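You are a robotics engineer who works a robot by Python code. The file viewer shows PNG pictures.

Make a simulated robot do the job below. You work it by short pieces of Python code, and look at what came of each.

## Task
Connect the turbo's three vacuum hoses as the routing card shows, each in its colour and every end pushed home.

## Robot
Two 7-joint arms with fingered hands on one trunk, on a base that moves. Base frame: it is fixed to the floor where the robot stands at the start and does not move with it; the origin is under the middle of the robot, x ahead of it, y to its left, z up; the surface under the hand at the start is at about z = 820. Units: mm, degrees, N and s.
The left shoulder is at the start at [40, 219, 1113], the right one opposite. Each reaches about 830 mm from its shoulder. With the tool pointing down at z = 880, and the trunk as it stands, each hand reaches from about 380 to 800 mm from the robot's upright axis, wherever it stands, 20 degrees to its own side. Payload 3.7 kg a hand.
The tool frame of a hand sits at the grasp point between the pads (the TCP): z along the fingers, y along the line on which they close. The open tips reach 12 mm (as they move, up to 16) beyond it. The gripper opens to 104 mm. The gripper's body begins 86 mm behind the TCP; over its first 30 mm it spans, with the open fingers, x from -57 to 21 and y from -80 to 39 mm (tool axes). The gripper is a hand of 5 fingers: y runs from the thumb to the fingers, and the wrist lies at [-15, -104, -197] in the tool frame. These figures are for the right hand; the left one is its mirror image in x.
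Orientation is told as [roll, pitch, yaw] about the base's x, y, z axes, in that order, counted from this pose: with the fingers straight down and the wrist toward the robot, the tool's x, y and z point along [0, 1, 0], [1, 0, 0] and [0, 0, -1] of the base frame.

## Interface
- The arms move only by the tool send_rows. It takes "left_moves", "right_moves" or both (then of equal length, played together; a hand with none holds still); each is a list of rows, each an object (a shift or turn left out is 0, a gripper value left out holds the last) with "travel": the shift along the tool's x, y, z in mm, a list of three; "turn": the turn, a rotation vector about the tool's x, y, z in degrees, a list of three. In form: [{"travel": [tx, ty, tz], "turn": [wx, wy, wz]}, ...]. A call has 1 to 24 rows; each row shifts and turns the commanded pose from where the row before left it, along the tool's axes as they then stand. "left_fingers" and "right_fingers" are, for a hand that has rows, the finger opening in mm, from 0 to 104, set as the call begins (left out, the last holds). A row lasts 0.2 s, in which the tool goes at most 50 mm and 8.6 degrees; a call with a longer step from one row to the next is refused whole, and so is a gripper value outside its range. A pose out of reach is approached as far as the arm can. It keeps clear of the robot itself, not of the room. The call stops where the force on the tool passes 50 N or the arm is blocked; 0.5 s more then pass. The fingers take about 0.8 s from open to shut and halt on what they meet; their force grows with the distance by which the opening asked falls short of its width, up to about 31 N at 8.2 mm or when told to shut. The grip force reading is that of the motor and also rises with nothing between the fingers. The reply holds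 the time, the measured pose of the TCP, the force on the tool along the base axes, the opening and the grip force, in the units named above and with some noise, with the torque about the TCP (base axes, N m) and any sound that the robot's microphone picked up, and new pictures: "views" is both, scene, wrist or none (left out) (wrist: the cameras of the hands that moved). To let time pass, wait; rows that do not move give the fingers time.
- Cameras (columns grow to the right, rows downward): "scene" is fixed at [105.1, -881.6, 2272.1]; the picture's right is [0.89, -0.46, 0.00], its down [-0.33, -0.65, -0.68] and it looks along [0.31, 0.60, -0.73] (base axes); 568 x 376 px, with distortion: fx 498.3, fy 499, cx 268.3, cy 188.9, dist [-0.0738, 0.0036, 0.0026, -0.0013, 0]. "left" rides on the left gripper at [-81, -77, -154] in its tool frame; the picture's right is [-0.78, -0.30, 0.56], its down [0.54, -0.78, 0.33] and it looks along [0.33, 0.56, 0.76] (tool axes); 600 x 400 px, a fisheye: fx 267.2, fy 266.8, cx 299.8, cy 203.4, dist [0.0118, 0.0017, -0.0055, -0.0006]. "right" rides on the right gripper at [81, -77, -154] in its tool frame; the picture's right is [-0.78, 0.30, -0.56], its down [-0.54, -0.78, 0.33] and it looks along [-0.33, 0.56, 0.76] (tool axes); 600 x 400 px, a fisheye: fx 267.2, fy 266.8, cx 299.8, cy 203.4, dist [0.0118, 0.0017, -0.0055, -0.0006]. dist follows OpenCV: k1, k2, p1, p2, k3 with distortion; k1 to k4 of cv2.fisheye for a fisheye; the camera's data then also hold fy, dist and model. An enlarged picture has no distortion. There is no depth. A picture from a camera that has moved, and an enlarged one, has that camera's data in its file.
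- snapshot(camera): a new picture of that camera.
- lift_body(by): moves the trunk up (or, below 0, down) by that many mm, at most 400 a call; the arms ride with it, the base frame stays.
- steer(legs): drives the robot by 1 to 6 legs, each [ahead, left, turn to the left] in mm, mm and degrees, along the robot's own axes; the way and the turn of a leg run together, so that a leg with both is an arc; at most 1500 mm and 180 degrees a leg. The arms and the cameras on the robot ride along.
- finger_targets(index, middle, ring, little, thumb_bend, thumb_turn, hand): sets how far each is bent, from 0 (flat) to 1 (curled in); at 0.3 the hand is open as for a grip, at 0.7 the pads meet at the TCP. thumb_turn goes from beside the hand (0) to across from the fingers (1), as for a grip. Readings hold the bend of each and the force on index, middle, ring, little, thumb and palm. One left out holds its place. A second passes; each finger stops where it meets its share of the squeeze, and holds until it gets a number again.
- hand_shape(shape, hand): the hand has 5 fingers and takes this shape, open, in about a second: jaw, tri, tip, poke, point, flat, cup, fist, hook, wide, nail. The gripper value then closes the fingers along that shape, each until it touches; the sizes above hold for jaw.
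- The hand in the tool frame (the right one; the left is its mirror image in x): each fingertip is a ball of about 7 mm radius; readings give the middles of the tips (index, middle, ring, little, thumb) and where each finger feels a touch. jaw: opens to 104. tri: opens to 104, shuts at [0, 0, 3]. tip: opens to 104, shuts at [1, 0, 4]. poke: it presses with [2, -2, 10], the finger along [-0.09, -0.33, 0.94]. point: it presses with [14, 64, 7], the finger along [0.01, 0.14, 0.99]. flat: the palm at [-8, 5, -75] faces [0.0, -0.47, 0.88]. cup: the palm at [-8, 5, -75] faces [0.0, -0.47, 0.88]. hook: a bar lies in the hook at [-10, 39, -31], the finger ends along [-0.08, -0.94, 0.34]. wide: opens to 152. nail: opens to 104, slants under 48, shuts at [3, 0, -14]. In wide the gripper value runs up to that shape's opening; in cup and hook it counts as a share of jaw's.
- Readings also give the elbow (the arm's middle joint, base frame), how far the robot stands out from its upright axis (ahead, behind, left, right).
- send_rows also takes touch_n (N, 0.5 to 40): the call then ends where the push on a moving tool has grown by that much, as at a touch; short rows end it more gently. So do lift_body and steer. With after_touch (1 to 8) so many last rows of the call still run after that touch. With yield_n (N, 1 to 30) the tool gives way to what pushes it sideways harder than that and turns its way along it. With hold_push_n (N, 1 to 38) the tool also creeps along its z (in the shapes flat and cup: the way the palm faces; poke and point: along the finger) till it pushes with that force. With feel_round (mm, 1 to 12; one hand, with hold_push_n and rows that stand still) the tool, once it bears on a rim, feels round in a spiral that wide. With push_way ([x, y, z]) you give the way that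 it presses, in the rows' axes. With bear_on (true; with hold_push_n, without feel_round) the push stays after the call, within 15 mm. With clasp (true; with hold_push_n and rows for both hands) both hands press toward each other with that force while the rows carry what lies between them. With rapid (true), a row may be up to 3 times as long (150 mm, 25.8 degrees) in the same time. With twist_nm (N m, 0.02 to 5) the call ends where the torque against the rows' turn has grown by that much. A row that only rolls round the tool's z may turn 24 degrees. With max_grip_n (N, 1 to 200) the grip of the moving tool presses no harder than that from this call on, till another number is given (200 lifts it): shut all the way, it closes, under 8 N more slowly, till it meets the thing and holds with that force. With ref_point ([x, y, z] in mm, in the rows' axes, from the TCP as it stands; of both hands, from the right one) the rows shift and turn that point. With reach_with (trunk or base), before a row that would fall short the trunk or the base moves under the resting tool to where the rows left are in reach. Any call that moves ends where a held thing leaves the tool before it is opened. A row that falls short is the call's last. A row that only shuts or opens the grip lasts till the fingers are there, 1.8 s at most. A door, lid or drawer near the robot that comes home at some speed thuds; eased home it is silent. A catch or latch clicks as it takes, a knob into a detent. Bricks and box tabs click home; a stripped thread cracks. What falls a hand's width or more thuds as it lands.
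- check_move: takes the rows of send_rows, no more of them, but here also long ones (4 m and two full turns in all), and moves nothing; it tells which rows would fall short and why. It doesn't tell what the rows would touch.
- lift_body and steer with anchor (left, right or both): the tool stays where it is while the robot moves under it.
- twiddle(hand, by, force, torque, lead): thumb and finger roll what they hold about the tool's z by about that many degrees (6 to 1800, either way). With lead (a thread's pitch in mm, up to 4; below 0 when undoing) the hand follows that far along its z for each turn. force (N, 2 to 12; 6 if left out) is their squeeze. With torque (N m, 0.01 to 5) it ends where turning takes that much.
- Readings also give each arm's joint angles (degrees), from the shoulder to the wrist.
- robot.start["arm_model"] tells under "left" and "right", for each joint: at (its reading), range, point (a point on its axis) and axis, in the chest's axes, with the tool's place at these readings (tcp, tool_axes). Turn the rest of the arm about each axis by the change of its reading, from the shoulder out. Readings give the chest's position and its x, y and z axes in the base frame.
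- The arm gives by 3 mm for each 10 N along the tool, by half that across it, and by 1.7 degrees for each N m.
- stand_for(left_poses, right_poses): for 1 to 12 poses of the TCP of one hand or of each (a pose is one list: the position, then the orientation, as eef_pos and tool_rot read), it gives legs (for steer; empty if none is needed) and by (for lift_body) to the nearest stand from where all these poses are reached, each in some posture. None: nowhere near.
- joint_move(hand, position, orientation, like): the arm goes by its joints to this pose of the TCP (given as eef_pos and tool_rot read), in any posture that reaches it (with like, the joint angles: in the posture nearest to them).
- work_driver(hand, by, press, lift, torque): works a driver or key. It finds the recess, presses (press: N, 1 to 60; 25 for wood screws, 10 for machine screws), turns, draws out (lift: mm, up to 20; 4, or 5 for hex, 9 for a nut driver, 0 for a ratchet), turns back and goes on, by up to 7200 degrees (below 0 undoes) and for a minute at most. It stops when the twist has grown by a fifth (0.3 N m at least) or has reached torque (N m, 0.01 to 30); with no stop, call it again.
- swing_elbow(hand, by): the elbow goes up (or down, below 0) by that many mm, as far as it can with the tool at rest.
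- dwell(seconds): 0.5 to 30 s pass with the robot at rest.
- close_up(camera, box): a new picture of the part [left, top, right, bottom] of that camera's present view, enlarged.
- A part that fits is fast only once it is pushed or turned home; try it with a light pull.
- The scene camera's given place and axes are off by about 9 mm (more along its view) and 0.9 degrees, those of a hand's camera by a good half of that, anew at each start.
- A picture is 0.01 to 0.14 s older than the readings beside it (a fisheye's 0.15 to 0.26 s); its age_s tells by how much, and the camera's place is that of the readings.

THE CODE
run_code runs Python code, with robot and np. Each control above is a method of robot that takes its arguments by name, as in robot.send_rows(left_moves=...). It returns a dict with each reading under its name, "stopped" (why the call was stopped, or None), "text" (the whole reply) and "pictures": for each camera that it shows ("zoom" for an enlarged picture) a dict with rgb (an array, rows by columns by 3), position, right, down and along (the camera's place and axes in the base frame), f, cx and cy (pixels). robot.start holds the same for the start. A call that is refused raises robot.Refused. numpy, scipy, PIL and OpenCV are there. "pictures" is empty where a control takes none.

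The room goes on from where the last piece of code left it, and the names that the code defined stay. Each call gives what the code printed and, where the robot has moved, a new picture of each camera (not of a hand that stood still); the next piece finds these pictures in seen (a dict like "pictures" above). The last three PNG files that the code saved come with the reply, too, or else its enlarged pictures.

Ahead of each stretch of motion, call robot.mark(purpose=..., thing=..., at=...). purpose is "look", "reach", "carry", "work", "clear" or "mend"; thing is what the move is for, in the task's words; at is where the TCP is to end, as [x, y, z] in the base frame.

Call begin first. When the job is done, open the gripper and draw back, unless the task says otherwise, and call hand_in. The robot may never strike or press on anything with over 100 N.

Request:
begin()

```text
The code runs in /workdir/runs/start0.
time_s: 0.0
left_eef_pos: [490.7, 361.1, 1143.1]
left_tool_rot: [0.0, 0.1, 0.0]
left_force: [0.4, 0.4, 0.5]
left_moment: [0.01, -0.01, 0.0]
left_width: 103.5
left_grasp_force: 0.0
left_shape: jaw
left_bend: [0.3, 0.3, 0.3, 0.3, 0.3, 0.97]
left_finger forces: [0.1, 0.1, 0.0, 0.0, 0.0, 0.0]
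left_fingertips: [[-6.2, 57.9, 2.9], [10.8, 59.0, 4.3], [27.6, 60.3, 0.3], [43.3, 56.4, -19.1], [-0.1, -58.7, 2.6]]
left_joint angles: [82.4, 53.4, -29.8, 95.1, 65.3, -111.9, 23.3]
left_elbow: [239.3, 467.9, 1104.3]
right_eef_pos: [457.2, -95.8, 1221.0]
right_tool_rot: [0.0, 0.1, 0.0]
right_force: [0.4, -0.1, 0.4]
right_moment: [0.02, 0.0, 0.01]
right_width: 103.6
right_grasp_force: 0.0
right_shape: jaw
right_bend: [0.3, 0.3, 0.3, 0.3, 0.3, 0.97]
right_finger forces: [0.0, 0.1, 0.0, 0.0, 0.0, 0.0]
right_fingertips: [[5.8, 58.0, 3.3], [-10.3, 59.3, 3.6], [-28.3, 58.8, -0.2], [-42.8, 57.7, -19.2], [0.1, -59.1, 2.5]]
right_joint angles: [112.7, 25.0, -58.6, 93.1, 77.2, -115.3, 61.6]
right_elbow: [306.1, -336.2, 1237.0]
trunk travel left (down, up): [-350.0, 121.0]
robot x, y, heading: [-3.7, 2.1, -0.2]
stands out: [567.0, 373.0, 545.0, 412.0]
chest position: [1.8, 1.9, 1112.6]
chest axes: [[1.0, 0.0, -0.002], [0.0, 1.0, -0.0011], [0.002, 0.0011, 1.0]]
at 0 s; pictures: scene, right, left
```

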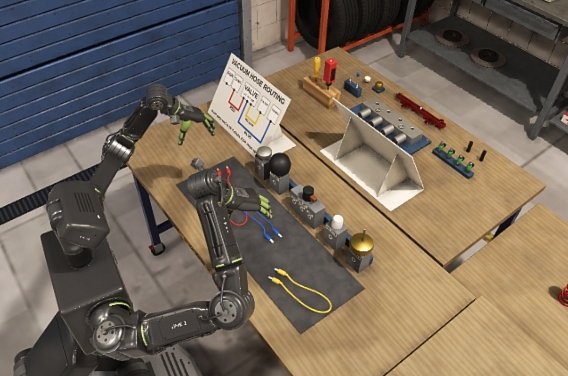

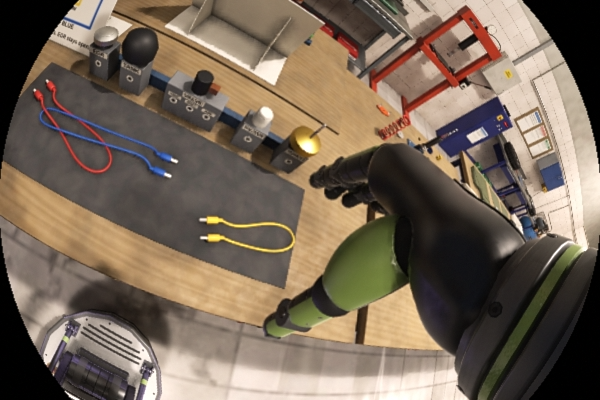

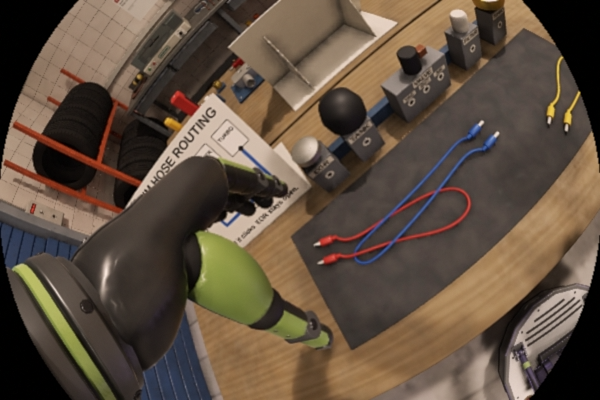

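```python
import json, os
from PIL import Image
print(robot.start.keys())
print({k:{kk:(vv if kk!='rgb' else vv.shape) for kk,vv in v.items()} for k,v in robot.start['pictures'].items()})
r=robot.close_up(camera='scene',box=[200,45,305,160])
Image.fromarray(r['pictures']['zoom']['rgb']).save('card.png')
print(r['text'])
r=robot.close_up(camera='scene',box=[245,135,385,280])
Image.fromarray(r['pictures']['zoom']['rgb']).save('parts.png')
r=robot.close_up(camera='right',box=[80,15,330,180])
Image.fromarray(r['pictures']['zoom']['rgb']).save('parts_r.png')
```

```text
dict_keys(['stopped', 'text', 'time_s', 'left_eef_pos', 'left_tool_rot', 'left_force', 'left_moment', 'left_width', 'left_grasp_force', 'left_shape', 'left_bend', 'left_finger forces', 'left_fingertips', 'left_joint angles', 'left_elbow', 'right_eef_pos', 'right_tool_rot', 'right_force', 'right_moment', 'right_width', 'right_grasp_force', 'right_shape', 'right_bend', 'right_finger forces', 'right_fingertips', 'right_joint angles', 'right_elbow', 'trunk travel left (down, up)', 'robot x, y, heading', 'stands out', 'chest position', 'chest axes', 'pictures', 'arm_model'])
{'scene': {'position': array([ 105.1, -881.6, 2272.1]), 'right': array([ 0.89  , -0.4559,  0.    ]), 'down': array([-0.3346, -0.6533, -0.6792]), 'along': array([ 0.3096,  0.6045, -0.734 ]), 'f': 498.3, 'cx': 268.3, 'cy': 188.9, 'fy': 499.0, 'dist': array([-0.0738,  0.0036,  0.0026, -0.0013,  0.    ]), 'model': 'radial', 'age_s': 0.026, 'rgb': (376, 568, 3)}, 'right': {'position': array([ 381.1,  -14.8, 1375.2]), 'right': array([ 0.2978, -0.7756,  0.5566]), 'down': array([-0.777 , -0.5356, -0.3307]), 'along': array([ 0.5546, -0.334 , -0.7621]), 'f': 267.2, 'cx': 299.8, 'cy': 203.4, 'fy': 266.8, 'dist': array([ 0.0118,  0.0017, -0.0055, -0.0006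]), 'model': 'fisheye', 'age_s': 0.18, 'rgb': (400, 600, 3)}, 'left': {'position': array([ 413.3,  279.7, 1296.6]), 'right': array([-0.2975, -0.7759, -0.5562]), 'down': array([-0.7764,  0.5357, -0.3321]), 'along': array([ 0.5557,  0.333 , -0.7618]), 'f': 267.2, 'cx': 299.8, 'cy': 203.4, 'fy': 266.8, 'dist': array([ 0.0118,  0.0017, -0.0055, -0.0006]), 'model': 'fisheye', 'age_s': 0.209, 'rgb': (400, 600, 3)}}
3.24 times; it has an f, cx and cy of its own
at 0 s; pictures: card.png, parts.png, parts_r.png
```

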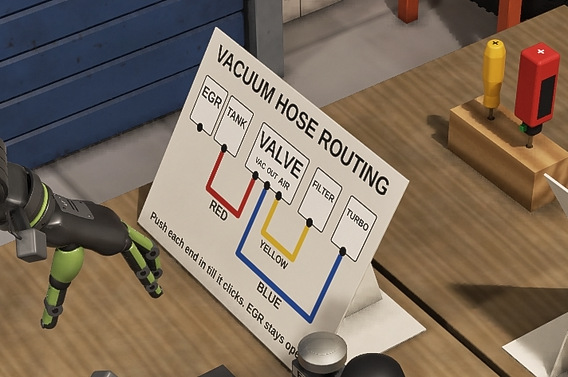

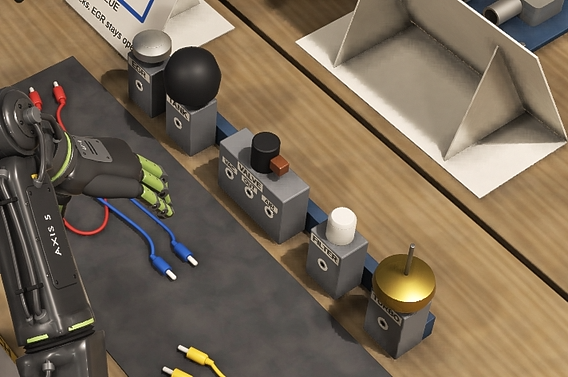

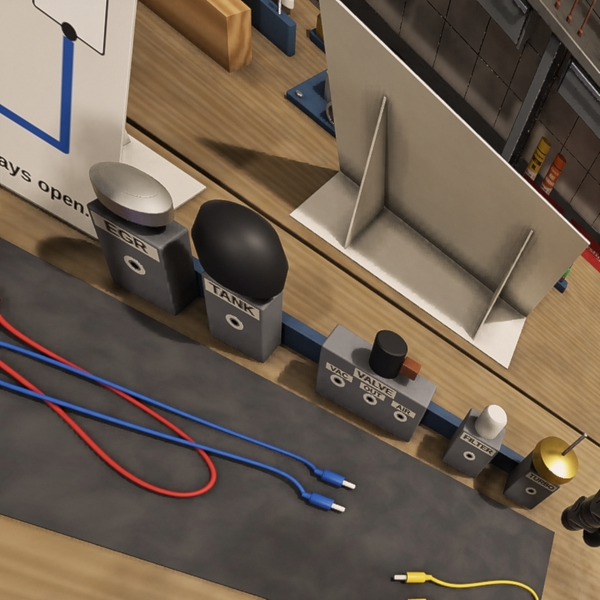

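```python
Z={}
def zoom(cam,box,name):
    r=robot.close_up(camera=cam,box=box)
    p=r['pictures']['zoom']; Z[name]=p
    Image.fromarray(p['rgb']).save(name+'.png')
    return p
zoom('scene',[222,62,288,148],'card2')
zoom('right',[155,60,235,140],'r_valve')
zoom('left',[375,40,455,120],'l_valve')
print({k:(v if k!='rgb' else v.shape) for k,v in Z['r_valve'].items()})
```

```text
{'position': array([ 381.1,  -14.8, 1375.2]), 'right': array([ 0.2978, -0.7756,  0.5566]), 'down': array([-0.777 , -0.5356, -0.3307]), 'along': array([ 0.5546, -0.334 , -0.7621]), 'f': 1424.6, 'cx': 958.4, 'cy': 950.8, 'age_s': 0.18, 'rgb': (600, 600, 3)}
at 0 s; pictures: card2.png, r_valve.png, l_valve.png
```

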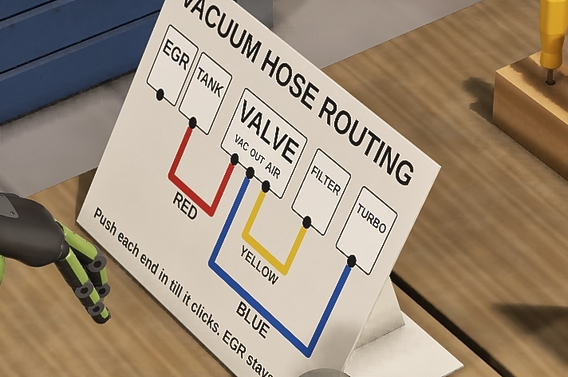

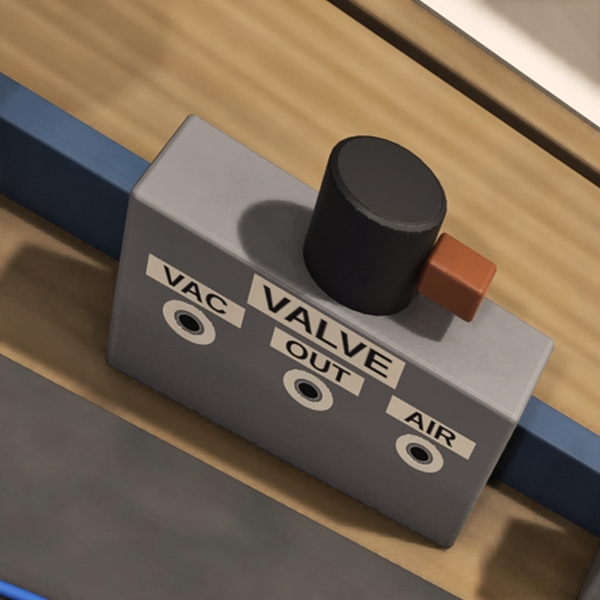

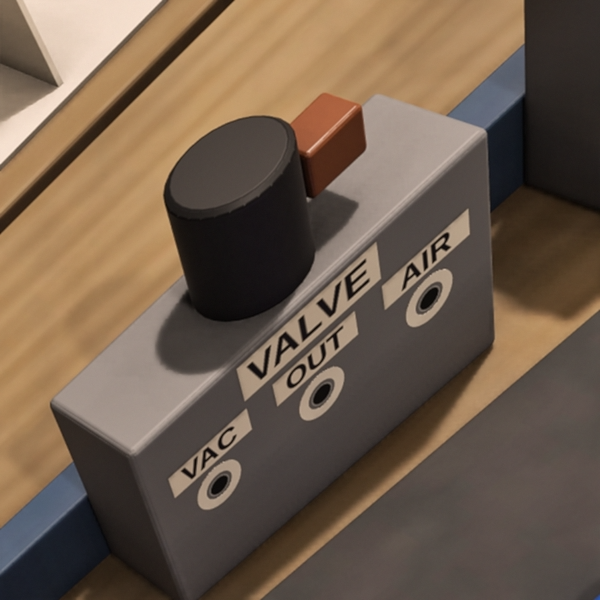

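```python
zoom('left',[305,220,365,280],'l_red')
zoom('left',[455,108,515,168],'l_blue')
zoom('left',[530,85,590,145],'l_yel')
```

```text
at 0 s; pictures: l_red.png, l_blue.png, l_yel.png
```

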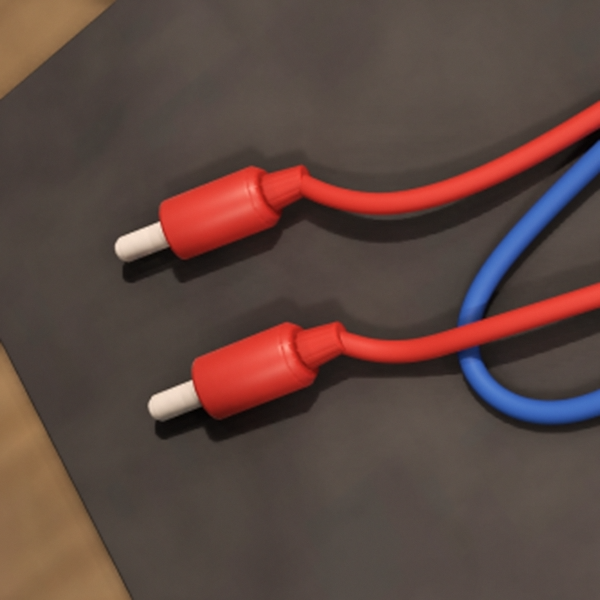

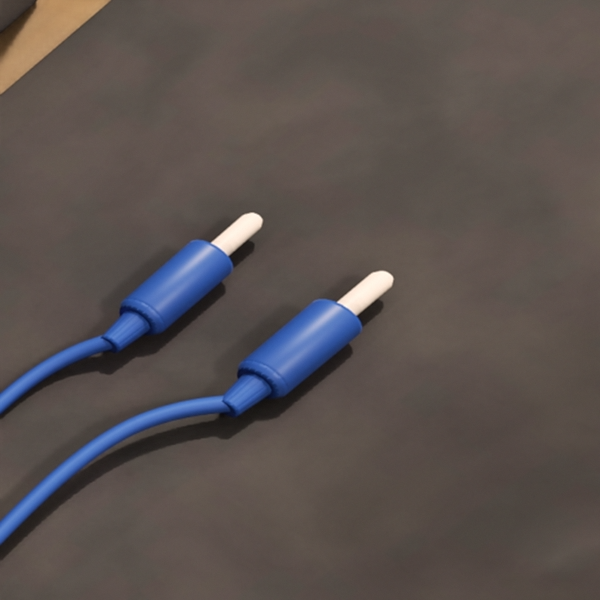

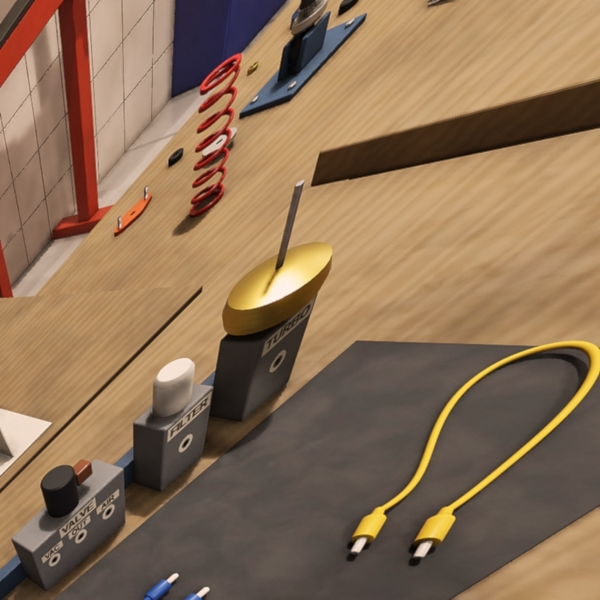

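```python
zoom('right',[15,65,75,125],'r_red')
zoom('right',[135,135,195,195],'r_blue')
zoom('right',[185,200,245,260],'r_yel')
```

```text
at 0 s; pictures: r_red.png, r_blue.png, r_yel.png
```

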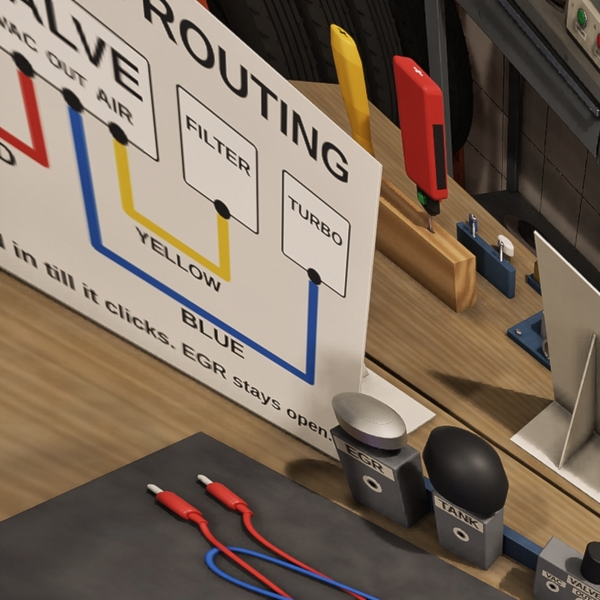

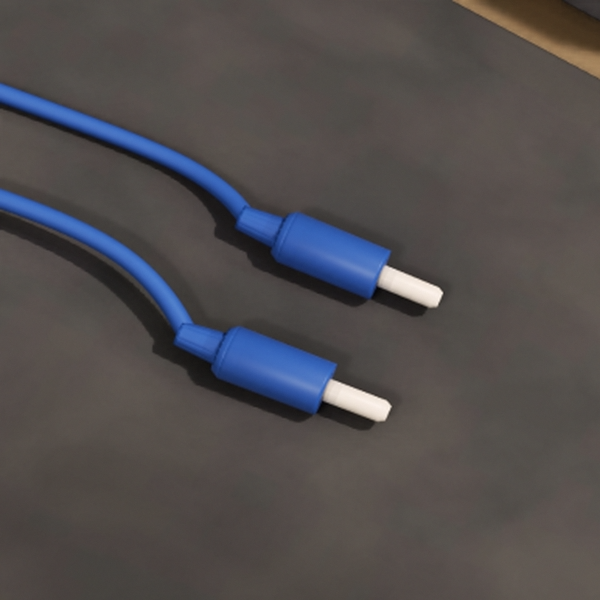

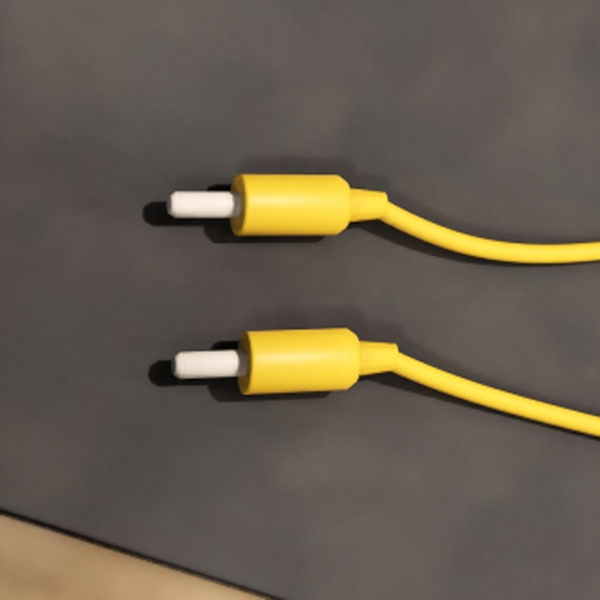

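```python
zoom('right',[80,25,165,110],'r_tank')
zoom('right',[225,100,315,190],'r_turbo')
zoom('left',[300,110,390,200],'l_tank')
```

```text
at 0 s; pictures: r_tank.png, r_turbo.png, l_tank.png
```

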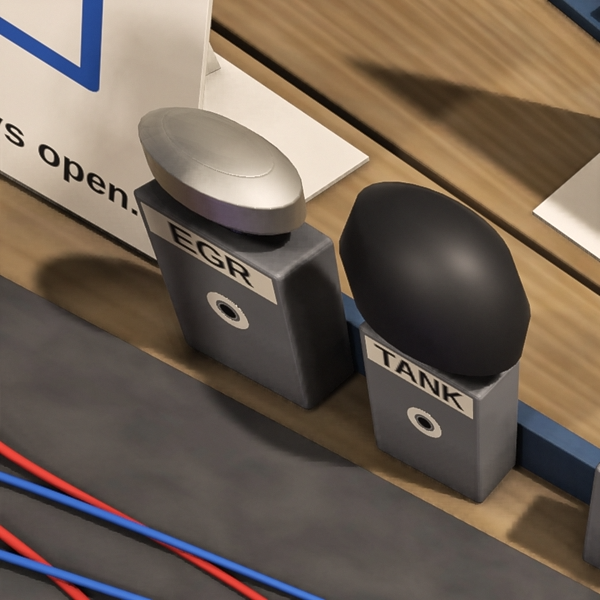

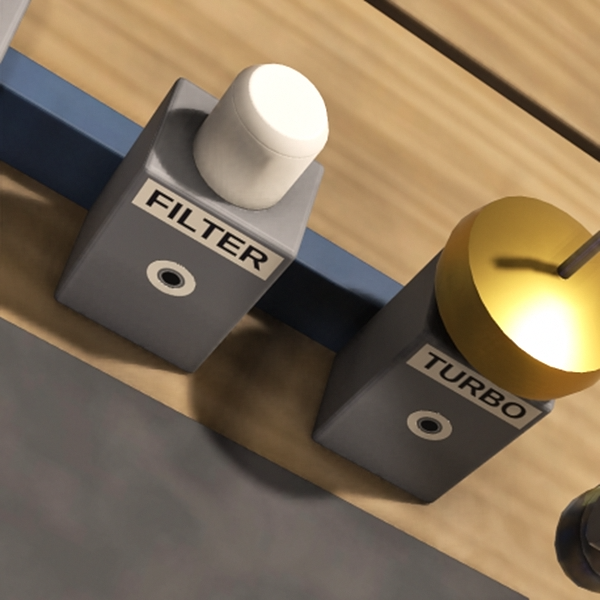

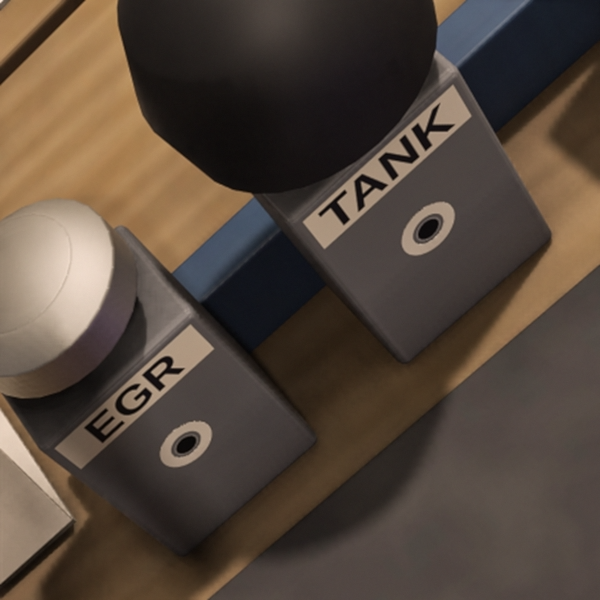

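```python
zoom('left',[440,0,520,80],'l_turbo')
zoom('left',[300,100,520,290],'l_hoses')
zoom('scene',[255,185,385,325],'s_hoses')
```

```text
at 0 s; pictures: l_turbo.png, l_hoses.png, s_hoses.png
```

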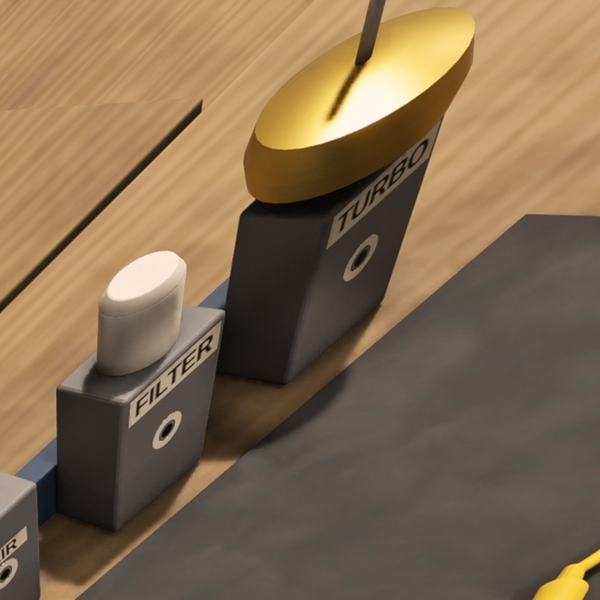

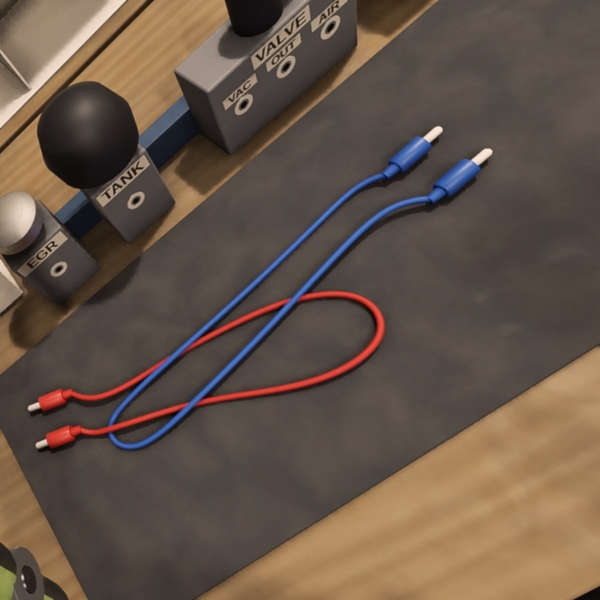

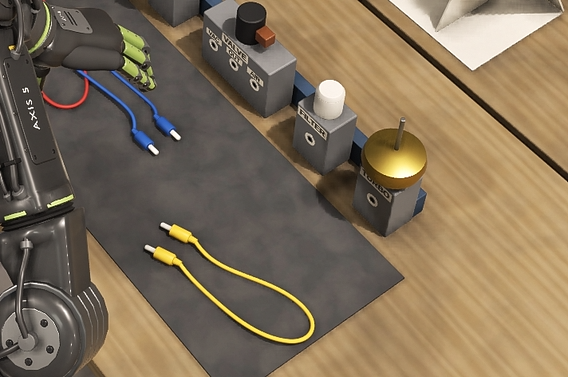

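```python
zoom('left',[345,215,405,275],'l_cross1')
zoom('left',[395,170,475,250],'l_cross2')
zoom('right',[25,85,125,185],'r_cross')
def ray(p,u,v):
    d=p['right']*(u-p['cx'])/p['f']+p['down']*(v-p['cy'])/p.get('fy',p['f'])+p['along']
    return np.array(p['position'],float),d/np.linalg.norm(d)
def tri(*obs):
    A=np.zeros((3,3));b=np.zeros(3);R=[]
    for n,u,v in obs:
        o,d=ray(Z[n],u,v);M=np.eye(3)-np.outer(d,d);A+=M;b+=M@o;R.append((o,M))
    x=np.linalg.solve(A,b)
    return x.round(1),[round(float(np.linalg.norm(M@(x-o))),1) for o,M in R]
def onz(n,u,v,z):
    o,d=ray(Z[n],u,v);return (o+d*(z-o[2])/d[2]).round(1)
def proj(p,X):
    d=np.array(X)-p['position'];z=d@p['along']
    return np.array([p['cx']+p['f']*(d@p['right'])/z,p['cy']+p.get('fy',p['f'])*(d@p['down'])/z])
obs={'EGR':[('r_tank',228,311),('l_tank',186,444)],
'TANK':[('r_tank',424,422),('l_tank',428,229)],
'VAC':[('r_valve',189,322),('l_valve',219,485),('s_hoses',214,46)],
'OUT':[('r_valve',308,390),('l_valve',322,393),('s_hoses',234,65)],
'AIR':[('r_valve',420,454),('l_valve',430,298),('s_hoses',254,85)],
'FILTER':[('r_turbo',171,278),('l_turbo',167,430),('s_hoses',310,140)],
'TURBO':[('r_turbo',429,425),('l_turbo',361,257),('s_hoses',372,200)],
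'b1tip':[('r_blue',441,298),('l_blue',260,217),('s_hoses',179,138)],
'b2tip':[('r_blue',389,411),('l_blue',391,276),('s_hoses',157,153)],
'b1tail':[('r_blue',241,219),('l_blue',108,343)],
'b2tail':[('r_blue',180,335),('l_blue',228,406)],
'y1tip':[('r_yel',170,205),('l_yel',353,552),('s_hoses',161,225)],
'y2tip':[('r_yel',175,365),('l_yel',418,555),('s_hoses',146,247)],
'r1tip':[('r_red',199,477),('l_red',118,250)],
'r2tip':[('r_red',149,487),('l_red',151,409)],
'r1tail':[('r_red',247,511),('l_red',304,180)],
'r2tail':[('r_red',204,521),('l_red',343,338)],
}
for k,o in obs.items(): print(k,tri(*o[:2]), tri(*o) if len(o)>2 else '')
```

```text
EGR (array([739.3, 379.5, 878.6]), [4.2, 4.2]) 
TANK (array([754.1, 280.9, 879.1]), [4.8, 4.8]) 
VAC (array([772.9, 157.6, 879.1]), [5.3, 5.3]) (array([755.2, 156.8, 891.8]), [12.0, 5.1, 11.5])
OUT (array([779.1, 113.1, 879.8]), [5.4, 5.4]) (array([762.1, 113.7, 891.9]), [11.8, 5.0, 10.9])
AIR (array([785.9,  68.6, 879.7]), [5.7, 5.7]) (array([768.5,  70.6, 891.9]), [12.1, 5.2, 10.9])
FILTER (array([801.9, -43.5, 881.3]), [6.2, 6.2]) (array([787.6, -40. , 889.4]), [11.9, 4.5, 10.9])
TURBO (array([ 817.6, -159.3,  883.9]), [6.5, 6.5]) (array([ 806.1, -155.3,  889.1]), [11.6, 3.9, 10.2])
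b1tip (array([666.9,  61.1, 839.9]), [6.3, 6.3]) (array([653.8,  63.4, 851. ]), [13.2, 4.1, 12.7])
b2tip (array([629.1,  53.3, 839.2]), [6.5, 6.5]) (array([617.4,  55.7, 848.8]), [13.6, 3.6, 13.3])
b1tail (array([657.7, 111.6, 837.1]), [5.0, 5.0]) 
b2tail (array([619.6, 103.5, 837. ]), [5.1, 5.1]) 
y1tip (array([582.6, -48.6, 835.9]), [5.8, 5.8]) (array([572.2, -44.6, 843.6]), [13.2, 3.3, 14.3])
y2tip (array([549. , -68.6, 837.4]), [5.7, 5.7]) (array([540. , -65.1, 843. ]), [12.8, 2.6, 14.0])
r1tip (array([640.7, 482.7, 839.5]), [2.7, 2.7]) 
r2tip (array([602.2, 490.3, 836.8]), [2.4, 2.4]) 
r1tail (array([631.3, 431. , 843.9]), [4.5, 4.5]) 
r2tail (array([594.8, 437.8, 842.6]), [5.0, 5.0])
at 0 s; pictures: l_cross1.png, l_cross2.png, r_cross.png
```

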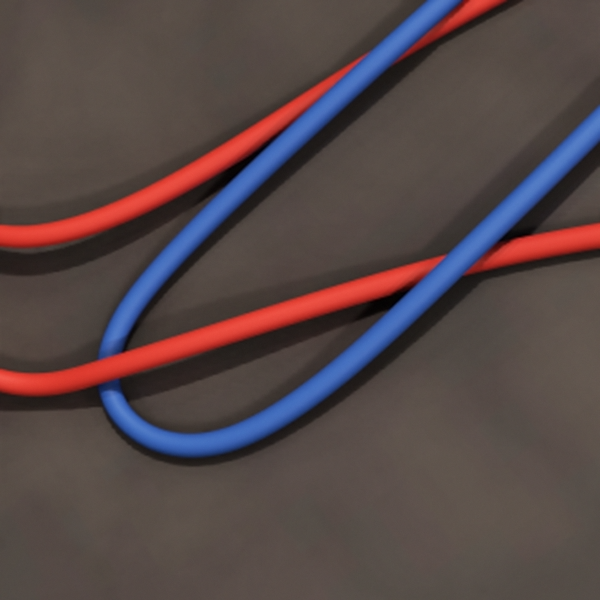

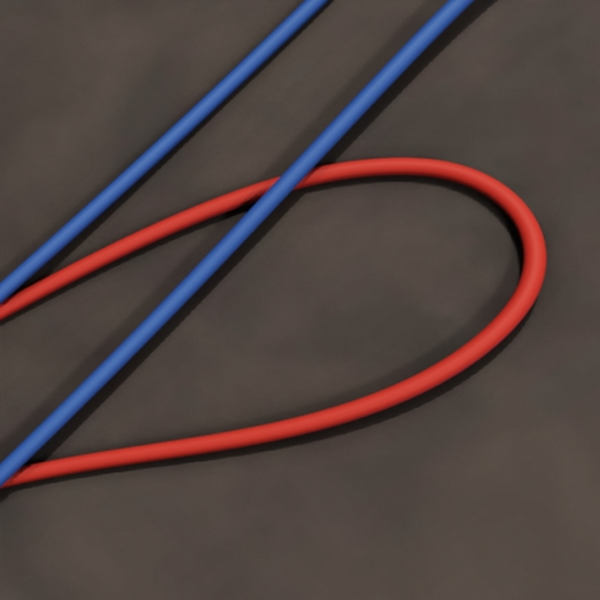

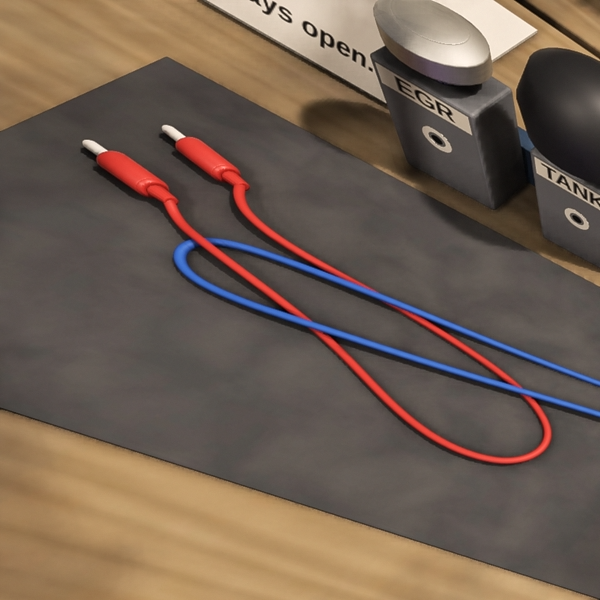

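```python
am=robot.start['arm_model']
print(json.dumps(am,default=lambda x:np.array(x).tolist()))
zoom('scene',[140,75,230,150],'s_lhand')
zoom('scene',[245,138,310,200],'s_tank')
zoom('scene',[315,205,385,280],'s_turbo')
```

```text
{"left": {"at": [82.35, 53.37, -29.79, 95.11, 65.28, -111.87, 23.26], "range": [[-66.0, 170.0], [-23.0, 147.0], [-147.0, 147.0], [2.0, 144.0], [-164.0, 164.0], [-115.0, 115.0], [-172.0, 172.0]], "point": [[37.8, 149.4, 0.8], [37.8, 217.9, 0.9], [94.1, 294.3, -6.4], [235.6, 466.5, -7.5], [290.9, 447.5, 68.5], [381.3, 374.3, 230.0], [414.5, 374.4, 186.2]], "axis": [[0.0, -1.0, -0.0011], [0.1311, -0.0011, 0.9914], [-0.5915, -0.8026, 0.0773], [0.6253, -0.5172, -0.5844], [-0.4543, 0.3676, -0.8115], [-0.3148, -0.9184, -0.2398], [-0.6041, -0.001, 0.7969]], "slides": [false, false, false, false, false, false, false], "tcp": [486.3, 359.6, 33.1], "tool_axes": [[0.0001, 1.0, 0.0013], [1.0, -0.0001, 0.0029], [0.0029, 0.0013, -1.0]]}, "right": {"at": [112.71, 25.0, -58.59, 93.1, 77.15, -115.28, 61.6], "range": [[-66.0, 170.0], [-23.0, 147.0], [-147.0, 147.0], [2.0, 144.0], [-164.0, 164.0], [-115.0, 115.0], [-172.0, 172.0]], "point": [[37.8, -151.9, 0.5], [37.8, -220.4, 0.4], [117.3, -260.6, 33.8], [305.4, -339.1, 124.2], [330.2, -272.3, 188.2], [347.1, -114.1, 307.9], [380.3, -114.0, 264.1]], "axis": [[0.0, -1.0, -0.0011], [0.3879, 0.001, -0.9217], [0.8353, -0.4231, 0.351], [-0.5341, -0.473, 0.7007], [0.0851, 0.7945, 0.6012], [0.7013, -0.4764, 0.5303], [0.6036, 0.0012, -0.7973]], "slides": [false, false, false, false, false, false, false], "tcp": [452.0, -98.8, 110.9], "tool_axes": [[-0.0001, 1.0, 0.0015], [1.0, 0.0001, 0.0023], [0.0023, 0.0015, -1.0]]}}
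at 0 s; pictures: s_lhand.png, s_tank.png, s_turbo.png
```

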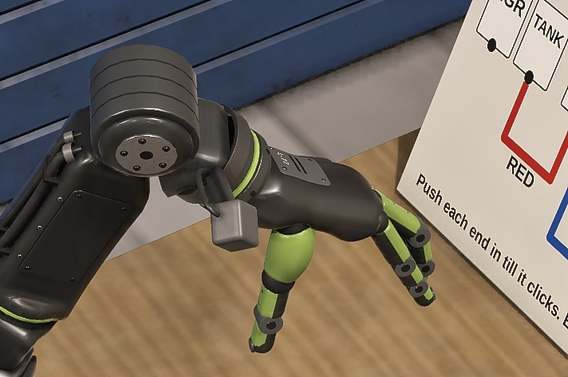

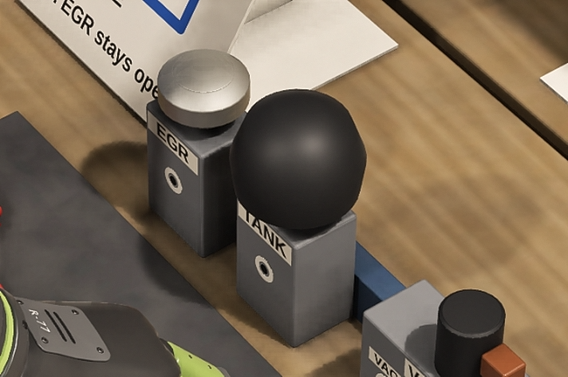

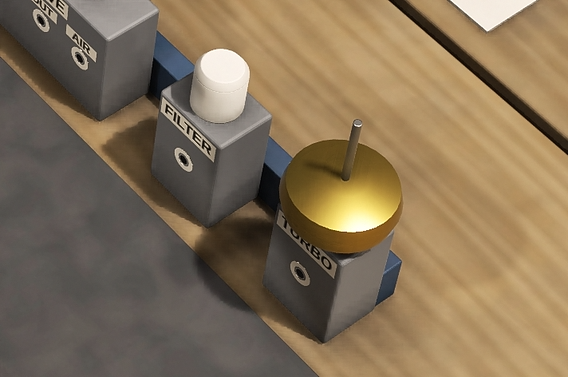

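```python
from scipy.optimize import least_squares
from scipy.spatial.transform import Rotation as Rot
import cv2
def camof(n): return {'r':'right','l':'left','s':'scene'}[n[0]]
CAL={c:np.zeros(6) for c in ['right','left','scene']}
def cpose(p,c):
    R=np.array([p['right'],p['down'],p['along']]).T
    U,_,Vt=np.linalg.svd(R);R=U@Vt
    return np.array(p['position'])+R@c[:3], R@Rot.from_rotvec(np.radians(c[3:])).as_matrix()
def projc(n,X,cal=None):
    p=Z[n];o,R=cpose(p,(cal or CAL)[camof(n)]);d=(np.atleast_2d(X)-o)@R
    return np.squeeze(np.c_[p['cx']+p['f']*d[:,0]/d[:,2],p['cy']+p['f']*d[:,1]/d[:,2]])
def rayc(n,u,v):
    p=Z[n];o,R=cpose(p,CAL[camof(n)]);d=R@np.array([(u-p['cx'])/p['f'],(v-p['cy'])/p['f'],1]);return o,d/np.linalg.norm(d)
def tri(*obs):
    A=np.zeros((3,3));b=np.zeros(3);R=[]
    for n,u,v in obs:
        o,d=rayc(n,u,v);M=np.eye(3)-np.outer(d,d);A+=M;b+=M@o;R.append((o,M))
    x=np.linalg.solve(A,b)
    return x.round(1),[round(float(np.linalg.norm(M@(x-o))),1) for o,M in R]
def onz(n,u,v,z):
    o,d=rayc(n,u,v);return (o+d*(z-o[2])/d[2]).round(1)
obs['EGR'].append(('s_tank',173,180));obs['TANK'].append(('s_tank',264,269))
obs['FILTER'][2]=('s_turbo',183,159);obs['TURBO'][2]=('s_turbo',300,273);obs['AIR'][2]=('s_turbo',80,58);obs['OUT'][2]=('s_turbo',41,20)
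obs['matTL']=[('r_cross',167,57),('s_tank',16,112)]
obs['matTR']=[('l_turbo',526,214),('s_hoses',404,278)]
obs['rod']=[('l_yel',300,183),('s_turbo',358,123)]
keys=list(obs);PN=['EGR','TANK','VAC','OUT','AIR','FILTER','TURBO']
def res(x):
    cal={'right':x[:6],'left':x[6:12],'scene':x[12:18]};P=dict(zip(keys,x[18:].reshape(-1,3)));r=[]
    for k in keys:
        for n,u,v in obs[k]: r+=list((projc(n,P[k],cal)-[u,v])/(1.0 if k in PN else 2.5))
    r+=list(x[:3]/3)+list(x[3:6]/.35)+list(x[6:9]/3)+list(x[9:12]/.35)+list(x[12:15]/6)+list(x[15:18]/.6)
    zs=np.array([P[k][2] for k in PN]);r+=list((zs-zs.mean())/.2)
    zs=np.array([P[k][2] for k in keys if k.endswith('tip') and k[0]!='r']);r+=list((zs-zs.mean())/1.)
    r+=[(P['matTL'][2]-821)/4,(P['matTL'][2]-P['matTR'][2])/.5,(zs.mean()-P['matTL'][2]-7.5)/1.5]
    return np.array(r)
x0=np.r_[np.zeros(18),np.concatenate([tri(*obs[k])[0] for k in keys])]
s=least_squares(res,x0);x=s.x
CAL={'right':x[:6],'left':x[6:12],'scene':x[12:18]};P=dict(zip(keys,x[18:].reshape(-1,3)))
np.set_printoptions(precision=2,suppress=True,linewidth=160)
print(s.cost,CAL)
for k in keys: print(k,P[k],[ (projc(n,P[k])-[u,v]).round(1).tolist() for n,u,v in obs[k]])
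```

```text
12.999769344076707 {'right': array([-3.96,  1.79, -0.22, -0.47, -0.18,  0.04]), 'left': array([ 0.18, -1.92,  1.6 , -0.2 , -0.23, -0.28]), 'scene': array([ 4.14,  2.49, -4.43,  0.16,  0.58,  0.16])}
EGR [739.03 381.92 874.45] [[0.2, -0.3], [0.2, 0.1], [-0.1, -0.1]]
TANK [754.14 283.08 874.46] [[0.2, 0.4], [-0.1, 0.0], [-0.1, -0.3]]
VAC [773.19 159.5  874.42] [[-0.1, -0.0], [0.2, -0.3], [-0.5, -1.2]]
OUT [779.95 114.95 874.49] [[0.1, -0.1], [-0.0, 0.3], [0.2, 0.6]]
AIR [786.67  70.36 874.43] [[-0.5, -0.3], [0.1, -0.5], [-0.0, 0.6]]
FILTER [804.09 -42.7  874.48] [[-0.4, -0.1], [0.1, -0.0], [0.5, 0.4]]
TURBO [ 822.27 -160.93  874.47] [[0.5, 0.2], [-0.2, 0.4], [-0.2, -0.2]]
b1tip [666.99  62.4  834.82] [[-0.4, 2.2], [-1.7, -0.9], [0.6, 0.9]]
b2tip [628.84  54.52 834.75] [[-0.9, 2.9], [-2.0, -1.9], [0.5, 0.5]]
b1tail [657.09 113.25 833.25] [[0.8, -1.3], [0.9, 1.5]]
b2tail [618.69 105.03 833.64] [[0.7, -1.1], [0.7, 1.3]]
y1tip [580.98 -47.17 834.09] [[-0.3, -0.6], [2.1, -0.2], [0.8, -0.8]]
y2tip [547.7  -67.35 834.22] [[0.1, -0.4], [1.2, 0.9], [0.1, -0.8]]
r1tip [640.57 485.29 836.14] [[0.9, -1.5], [0.2, 0.3]]
r2tip [601.86 492.47 834.2 ] [[1.1, -1.9], [0.2, 0.4]]
r1tail [630.28 433.55 839.  ] [[-0.5, 0.9], [-0.1, -0.2]]
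r2tail [593.39 440.72 836.69] [[-1.2, 2.0], [-0.2, -0.4]]
matTL [694.49 536.96 826.18] [[0.3, 0.7], [-0.5, -1.1]]
matTR [ 816.39 -252.4   826.17] [[0.3, 0.2], [0.5, -0.8]]
rod [ 846.4  -157.52 1020.11] [[-0.3, -0.2], [-0.1, 0.2]]
at 0 s; pictures: none, as the robot has not moved
```

```python
PP=np.array([P[k] for k in PN]);c0=PP.mean(0);u=np.linalg.svd(PP-c0)[2][0];u*=np.sign(u[1])
NI=np.array([u[1],-u[0],0]);NI/=np.linalg.norm(NI);UL=np.cross([0,0,1],NI)
print('insert dir',NI,np.degrees(np.arctan2(NI[1],NI[0])),((PP-c0)@NI).round(2),((PP-c0)@UL).round(1))
def loc(X,port): d=np.array(X)-P[port];return np.array([d@NI,d@UL,d[2]]).round(1)
def onface(n,u,v,port,off=0):
    o,d=rayc(n,u,v);t=((P[port]-o)@NI+off)/(d@NI);return loc(o+t*d,port)
print('valve corners',[onface('r_valve',*q,'OUT') for q in [(131,192),(517,422),(107,364),(449,549)]])
print('valve back',loc(tri(('r_valve',190,115),('l_valve',51,403))[0],'OUT'))
print('tank corners',[onface('l_tank',*q,'TANK') for q in [(457,68),(553,238),(406,364),(296,222)]])
print('turbo corners',[onface('r_turbo',*q,'TURBO') for q in [(313,438),(428,504),(553,406)]])
print('filter corners',[onface('r_turbo',*q,'FILTER') for q in [(146,168),(295,258),(57,298),(191,374)]])
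c=tri(('s_tank',298,158),('l_hoses',88,135),('r_tank',435,279));print('ball',c,loc(c[0],'TANK'),68/Z['s_tank']['f']*np.linalg.norm(c[0]-Z['s_tank']['position']))
c=tri(('s_turbo',346,179),('l_turbo',362,64),('r_turbo',563,273));print('can top',c,loc(c[0],'TURBO'),62/Z['s_turbo']['f']*np.linalg.norm(c[0]-Z['s_turbo']['position']))
print('can rim', [onface('s_turbo',*q,'TURBO',-12) for q in [(300,222),(300,240)]])
c=tri(('r_valve',388,180),('l_valve',231,165));print('valve cyl top',c,loc(c[0],'OUT'))
zc=834
for n,pts in {'r_yel':[(168,205),(240,205),(349,205),(387,205),(295,174),(295,236),(200,191),(200,219),(172,365),(398,356)],'r_blue':[(442,299),(381,276),(280,237),(240,219),(337,230),(323,281)]}.items():
    Q=np.array([onz(n,*q,zc) for q in pts]);print(n,Q[:,:2].tolist(),np.linalg.norm(Q-Q[0],axis=1))
    print(np.linalg.norm(Q[4]-Q[5]))
Z['s_full']=zoom('scene',[100,100,480,376],'s_full')
zoom('right',[0,200,300,400],'r_base')
zoom('left',[400,200,600,400],'l_base')
```

```text
insert dir [0.99 0.15 0.  ] 8.715543983969658 [ 0.02 -0.03  0.08  0.01 -0.11 -0.01  0.04] [ 269.9  169.9   44.8   -0.2  -45.3 -159.7 -279.3]
valve corners [array([ 0. , 70.5, 45.4]), array([ -0. , -71.7,  45.4]), array([ -0. ,  70. , -47.4]), array([  0. , -71. , -46.5])]
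valve back [47.8 71.  44.8]
tank corners [array([ -0. , -31.5,  46.2]), array([  0. , -30.5, -47.5]), array([ -0. ,  30.6, -46.8]), array([ 0. , 29.3, 44.1])]
turbo corners [array([ -0. ,  31.4, -45.6]), array([  0. , -29.1, -47.6]), array([ -0. , -29.1,  48.1])]
filter corners [array([-0. , 30.2, 45.8]), array([  0. , -31.2,  45.3]), array([ -0. ,  30.1, -45.4]), array([  0. , -30.4, -47. ])]
ball (array([776.8, 285.9, 960.8]), [1.3, 1.2, 1.9]) [22.8 -0.6 86.3] 42.27121383323337
can top (array([ 847.5, -157.8,  960.6]), [0.1, 0.5, 0.5]) [25.4 -0.7 86.1] 41.6634869793219
can rim [array([-12. ,  -0. ,  68.1]), array([-12. ,  -3.2,  51.5])]
valve cyl top (array([802.3, 118.6, 967. ]), [0.4, 0.4]) [22.6  0.2 92.5]
r_yel [[580.7, -46.9], [589.6, -61.2], [603.6, -83.7], [608.7, -91.9], [603.6, -68.6], [589.6, -76.2], [587.7, -51.5], [581.6, -54.9], [547.3, -66.8], [575.8, -112.3]] [ 0.   16.84 43.34 53.   31.55 30.62  8.38  8.05 38.88 65.58]
15.929846201391905
r_blue [[668.0, 62.4], [664.0, 78.0], [657.8, 103.1], [656.1, 113.2], [668.9, 93.9], [653.2, 88.1]] [ 0.   16.1  41.96 52.18 31.51 29.66]
16.737084572887778
at 0 s; pictures: s_full.png, r_base.png, l_base.png
```

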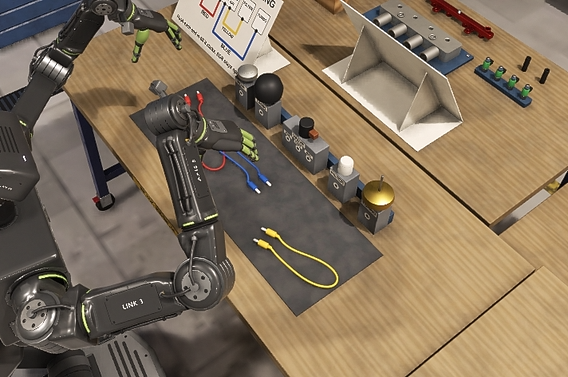

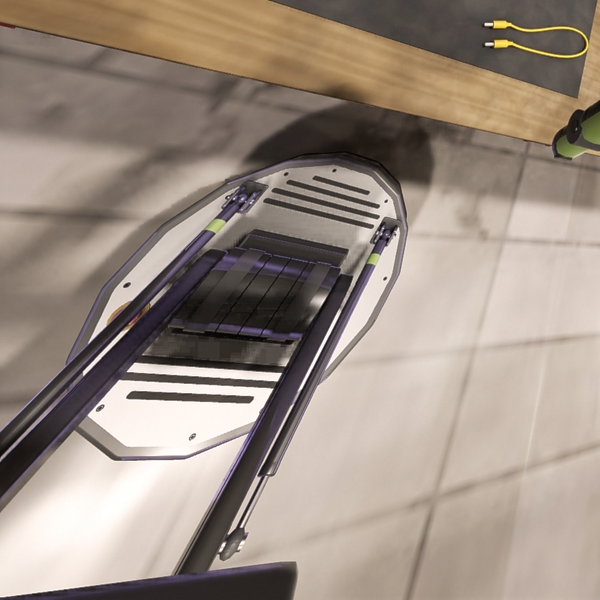

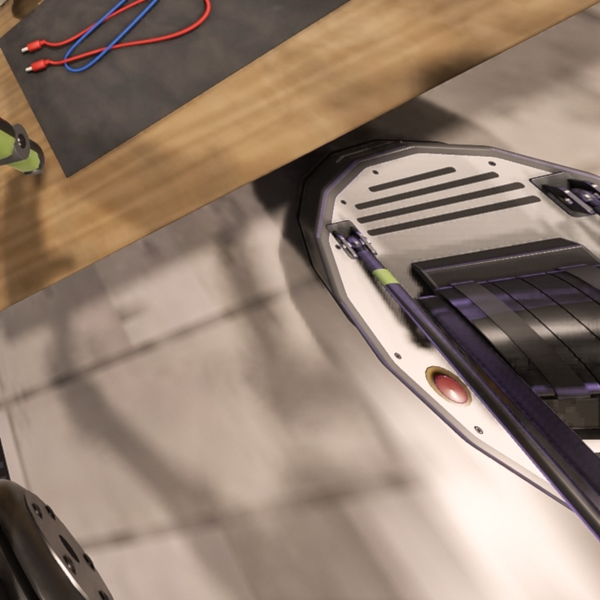

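```python
def st(X): X=np.array(X);return np.array([X@NI,X@UL,X[2]]).round(1)
print('edge',[st(onz('s_full',*q,825)) for q in [(37,45),(227,297),(290,376),(535,270),(408,376)]],[st(onz('l_base',*q,825)) for q in [(0,309),(595,0)]],[st(onz('r_base',*q,825)) for q in [(20,27),(550,146)]])
print('leg foot',st(onz('s_full',104,208,0)))
print('base front',[onz('r_base',340,153,z) for z in (100,200,300)],[onz('l_base',335,158,z) for z in (100,200,300)])
print('yellow',[st(onz('s_full',*q,829)) for q in [(280,238),(310,257),(335,273),(333,287),(300,273),(272,250)]])
for k in P: print(k,st(P[k]))
zoom('scene',[0,130,250,376],'s_body')
zoom('right',[0,280,200,400],'r_body')
print([onz('r_base',296,563,z) for z in (700,800,900,1000,1100,1200)])
```

```text
edge [array([401.7, 887.2, 825. ]), array([ 386.6, -237.3,  825. ]), array([ 389.6, -474.8,  825. ]), array([1041.3, -625.7,  825. ]), array([ 598.5, -627.8,  825. ])] [array([390.9, 623.8, 825. ]), array([ 392.8, -103.8,  825. ])] [array([388.6, 280.3, 825. ]), array([ 389.1, -335.3,  825. ])]
leg foot [442.7 770.8   0. ]
base front [array([254.7,  69.5, 100. ]), array([264.4,  63. , 200. ]), array([274.1,  56.6, 300. ])] [array([252.2,  60.1, 100. ]), array([265.9,  78.4, 200. ]), array([279.5,  96.7, 300. ])]
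yellow [array([ 588.6, -183.5,  829. ]), array([ 614.8, -271.5,  829. ]), array([ 635.5, -342.2,  829. ]), array([ 606.4, -368.1,  829. ]), array([ 566.3, -291.7,  829. ]), array([ 550.6, -199.5,  829. ])]
EGR [788.4 265.5 874.5]
TANK [788.3 165.5 874.5]
VAC [788.4  40.5 874.4]
OUT [788.4  -4.6 874.5]
AIR [788.2 -49.7 874.4]
FILTER [ 788.3 -164.   874.5]
TURBO [ 788.4 -283.7  874.5]
b1tip [668.7 -39.4 834.8]
b2tip [629.8 -41.4 834.8]
b1tail [666.7  12.4 833.2]
b2tail [627.5  10.1 833.6]
y1tip [ 567.1 -134.7  834.1]
y2tip [ 531.2 -149.6  834.2]
r1tip [706.7 382.6 836.1]
r2tip [669.5 395.6 834.2]
r1tail [688.7 333.  839. ]
r2tail [653.3 345.7 836.7]
matTL [767.8 425.5 826.2]
matTR [ 768.7 -373.2  826.2]
rod [ 812.8 -284.  1020.1]
[array([ -70.8, -203.4,  700. ]), array([  -4. , -175.1,  800. ]), array([  62.8, -146.7,  900. ]), array([ 129.5, -118.3, 1000. ]), array([ 196.3,  -89.9, 1100. ]), array([ 263.1,  -61.6, 1200. ])]
at 0 s; pictures: s_body.png, r_body.png
```

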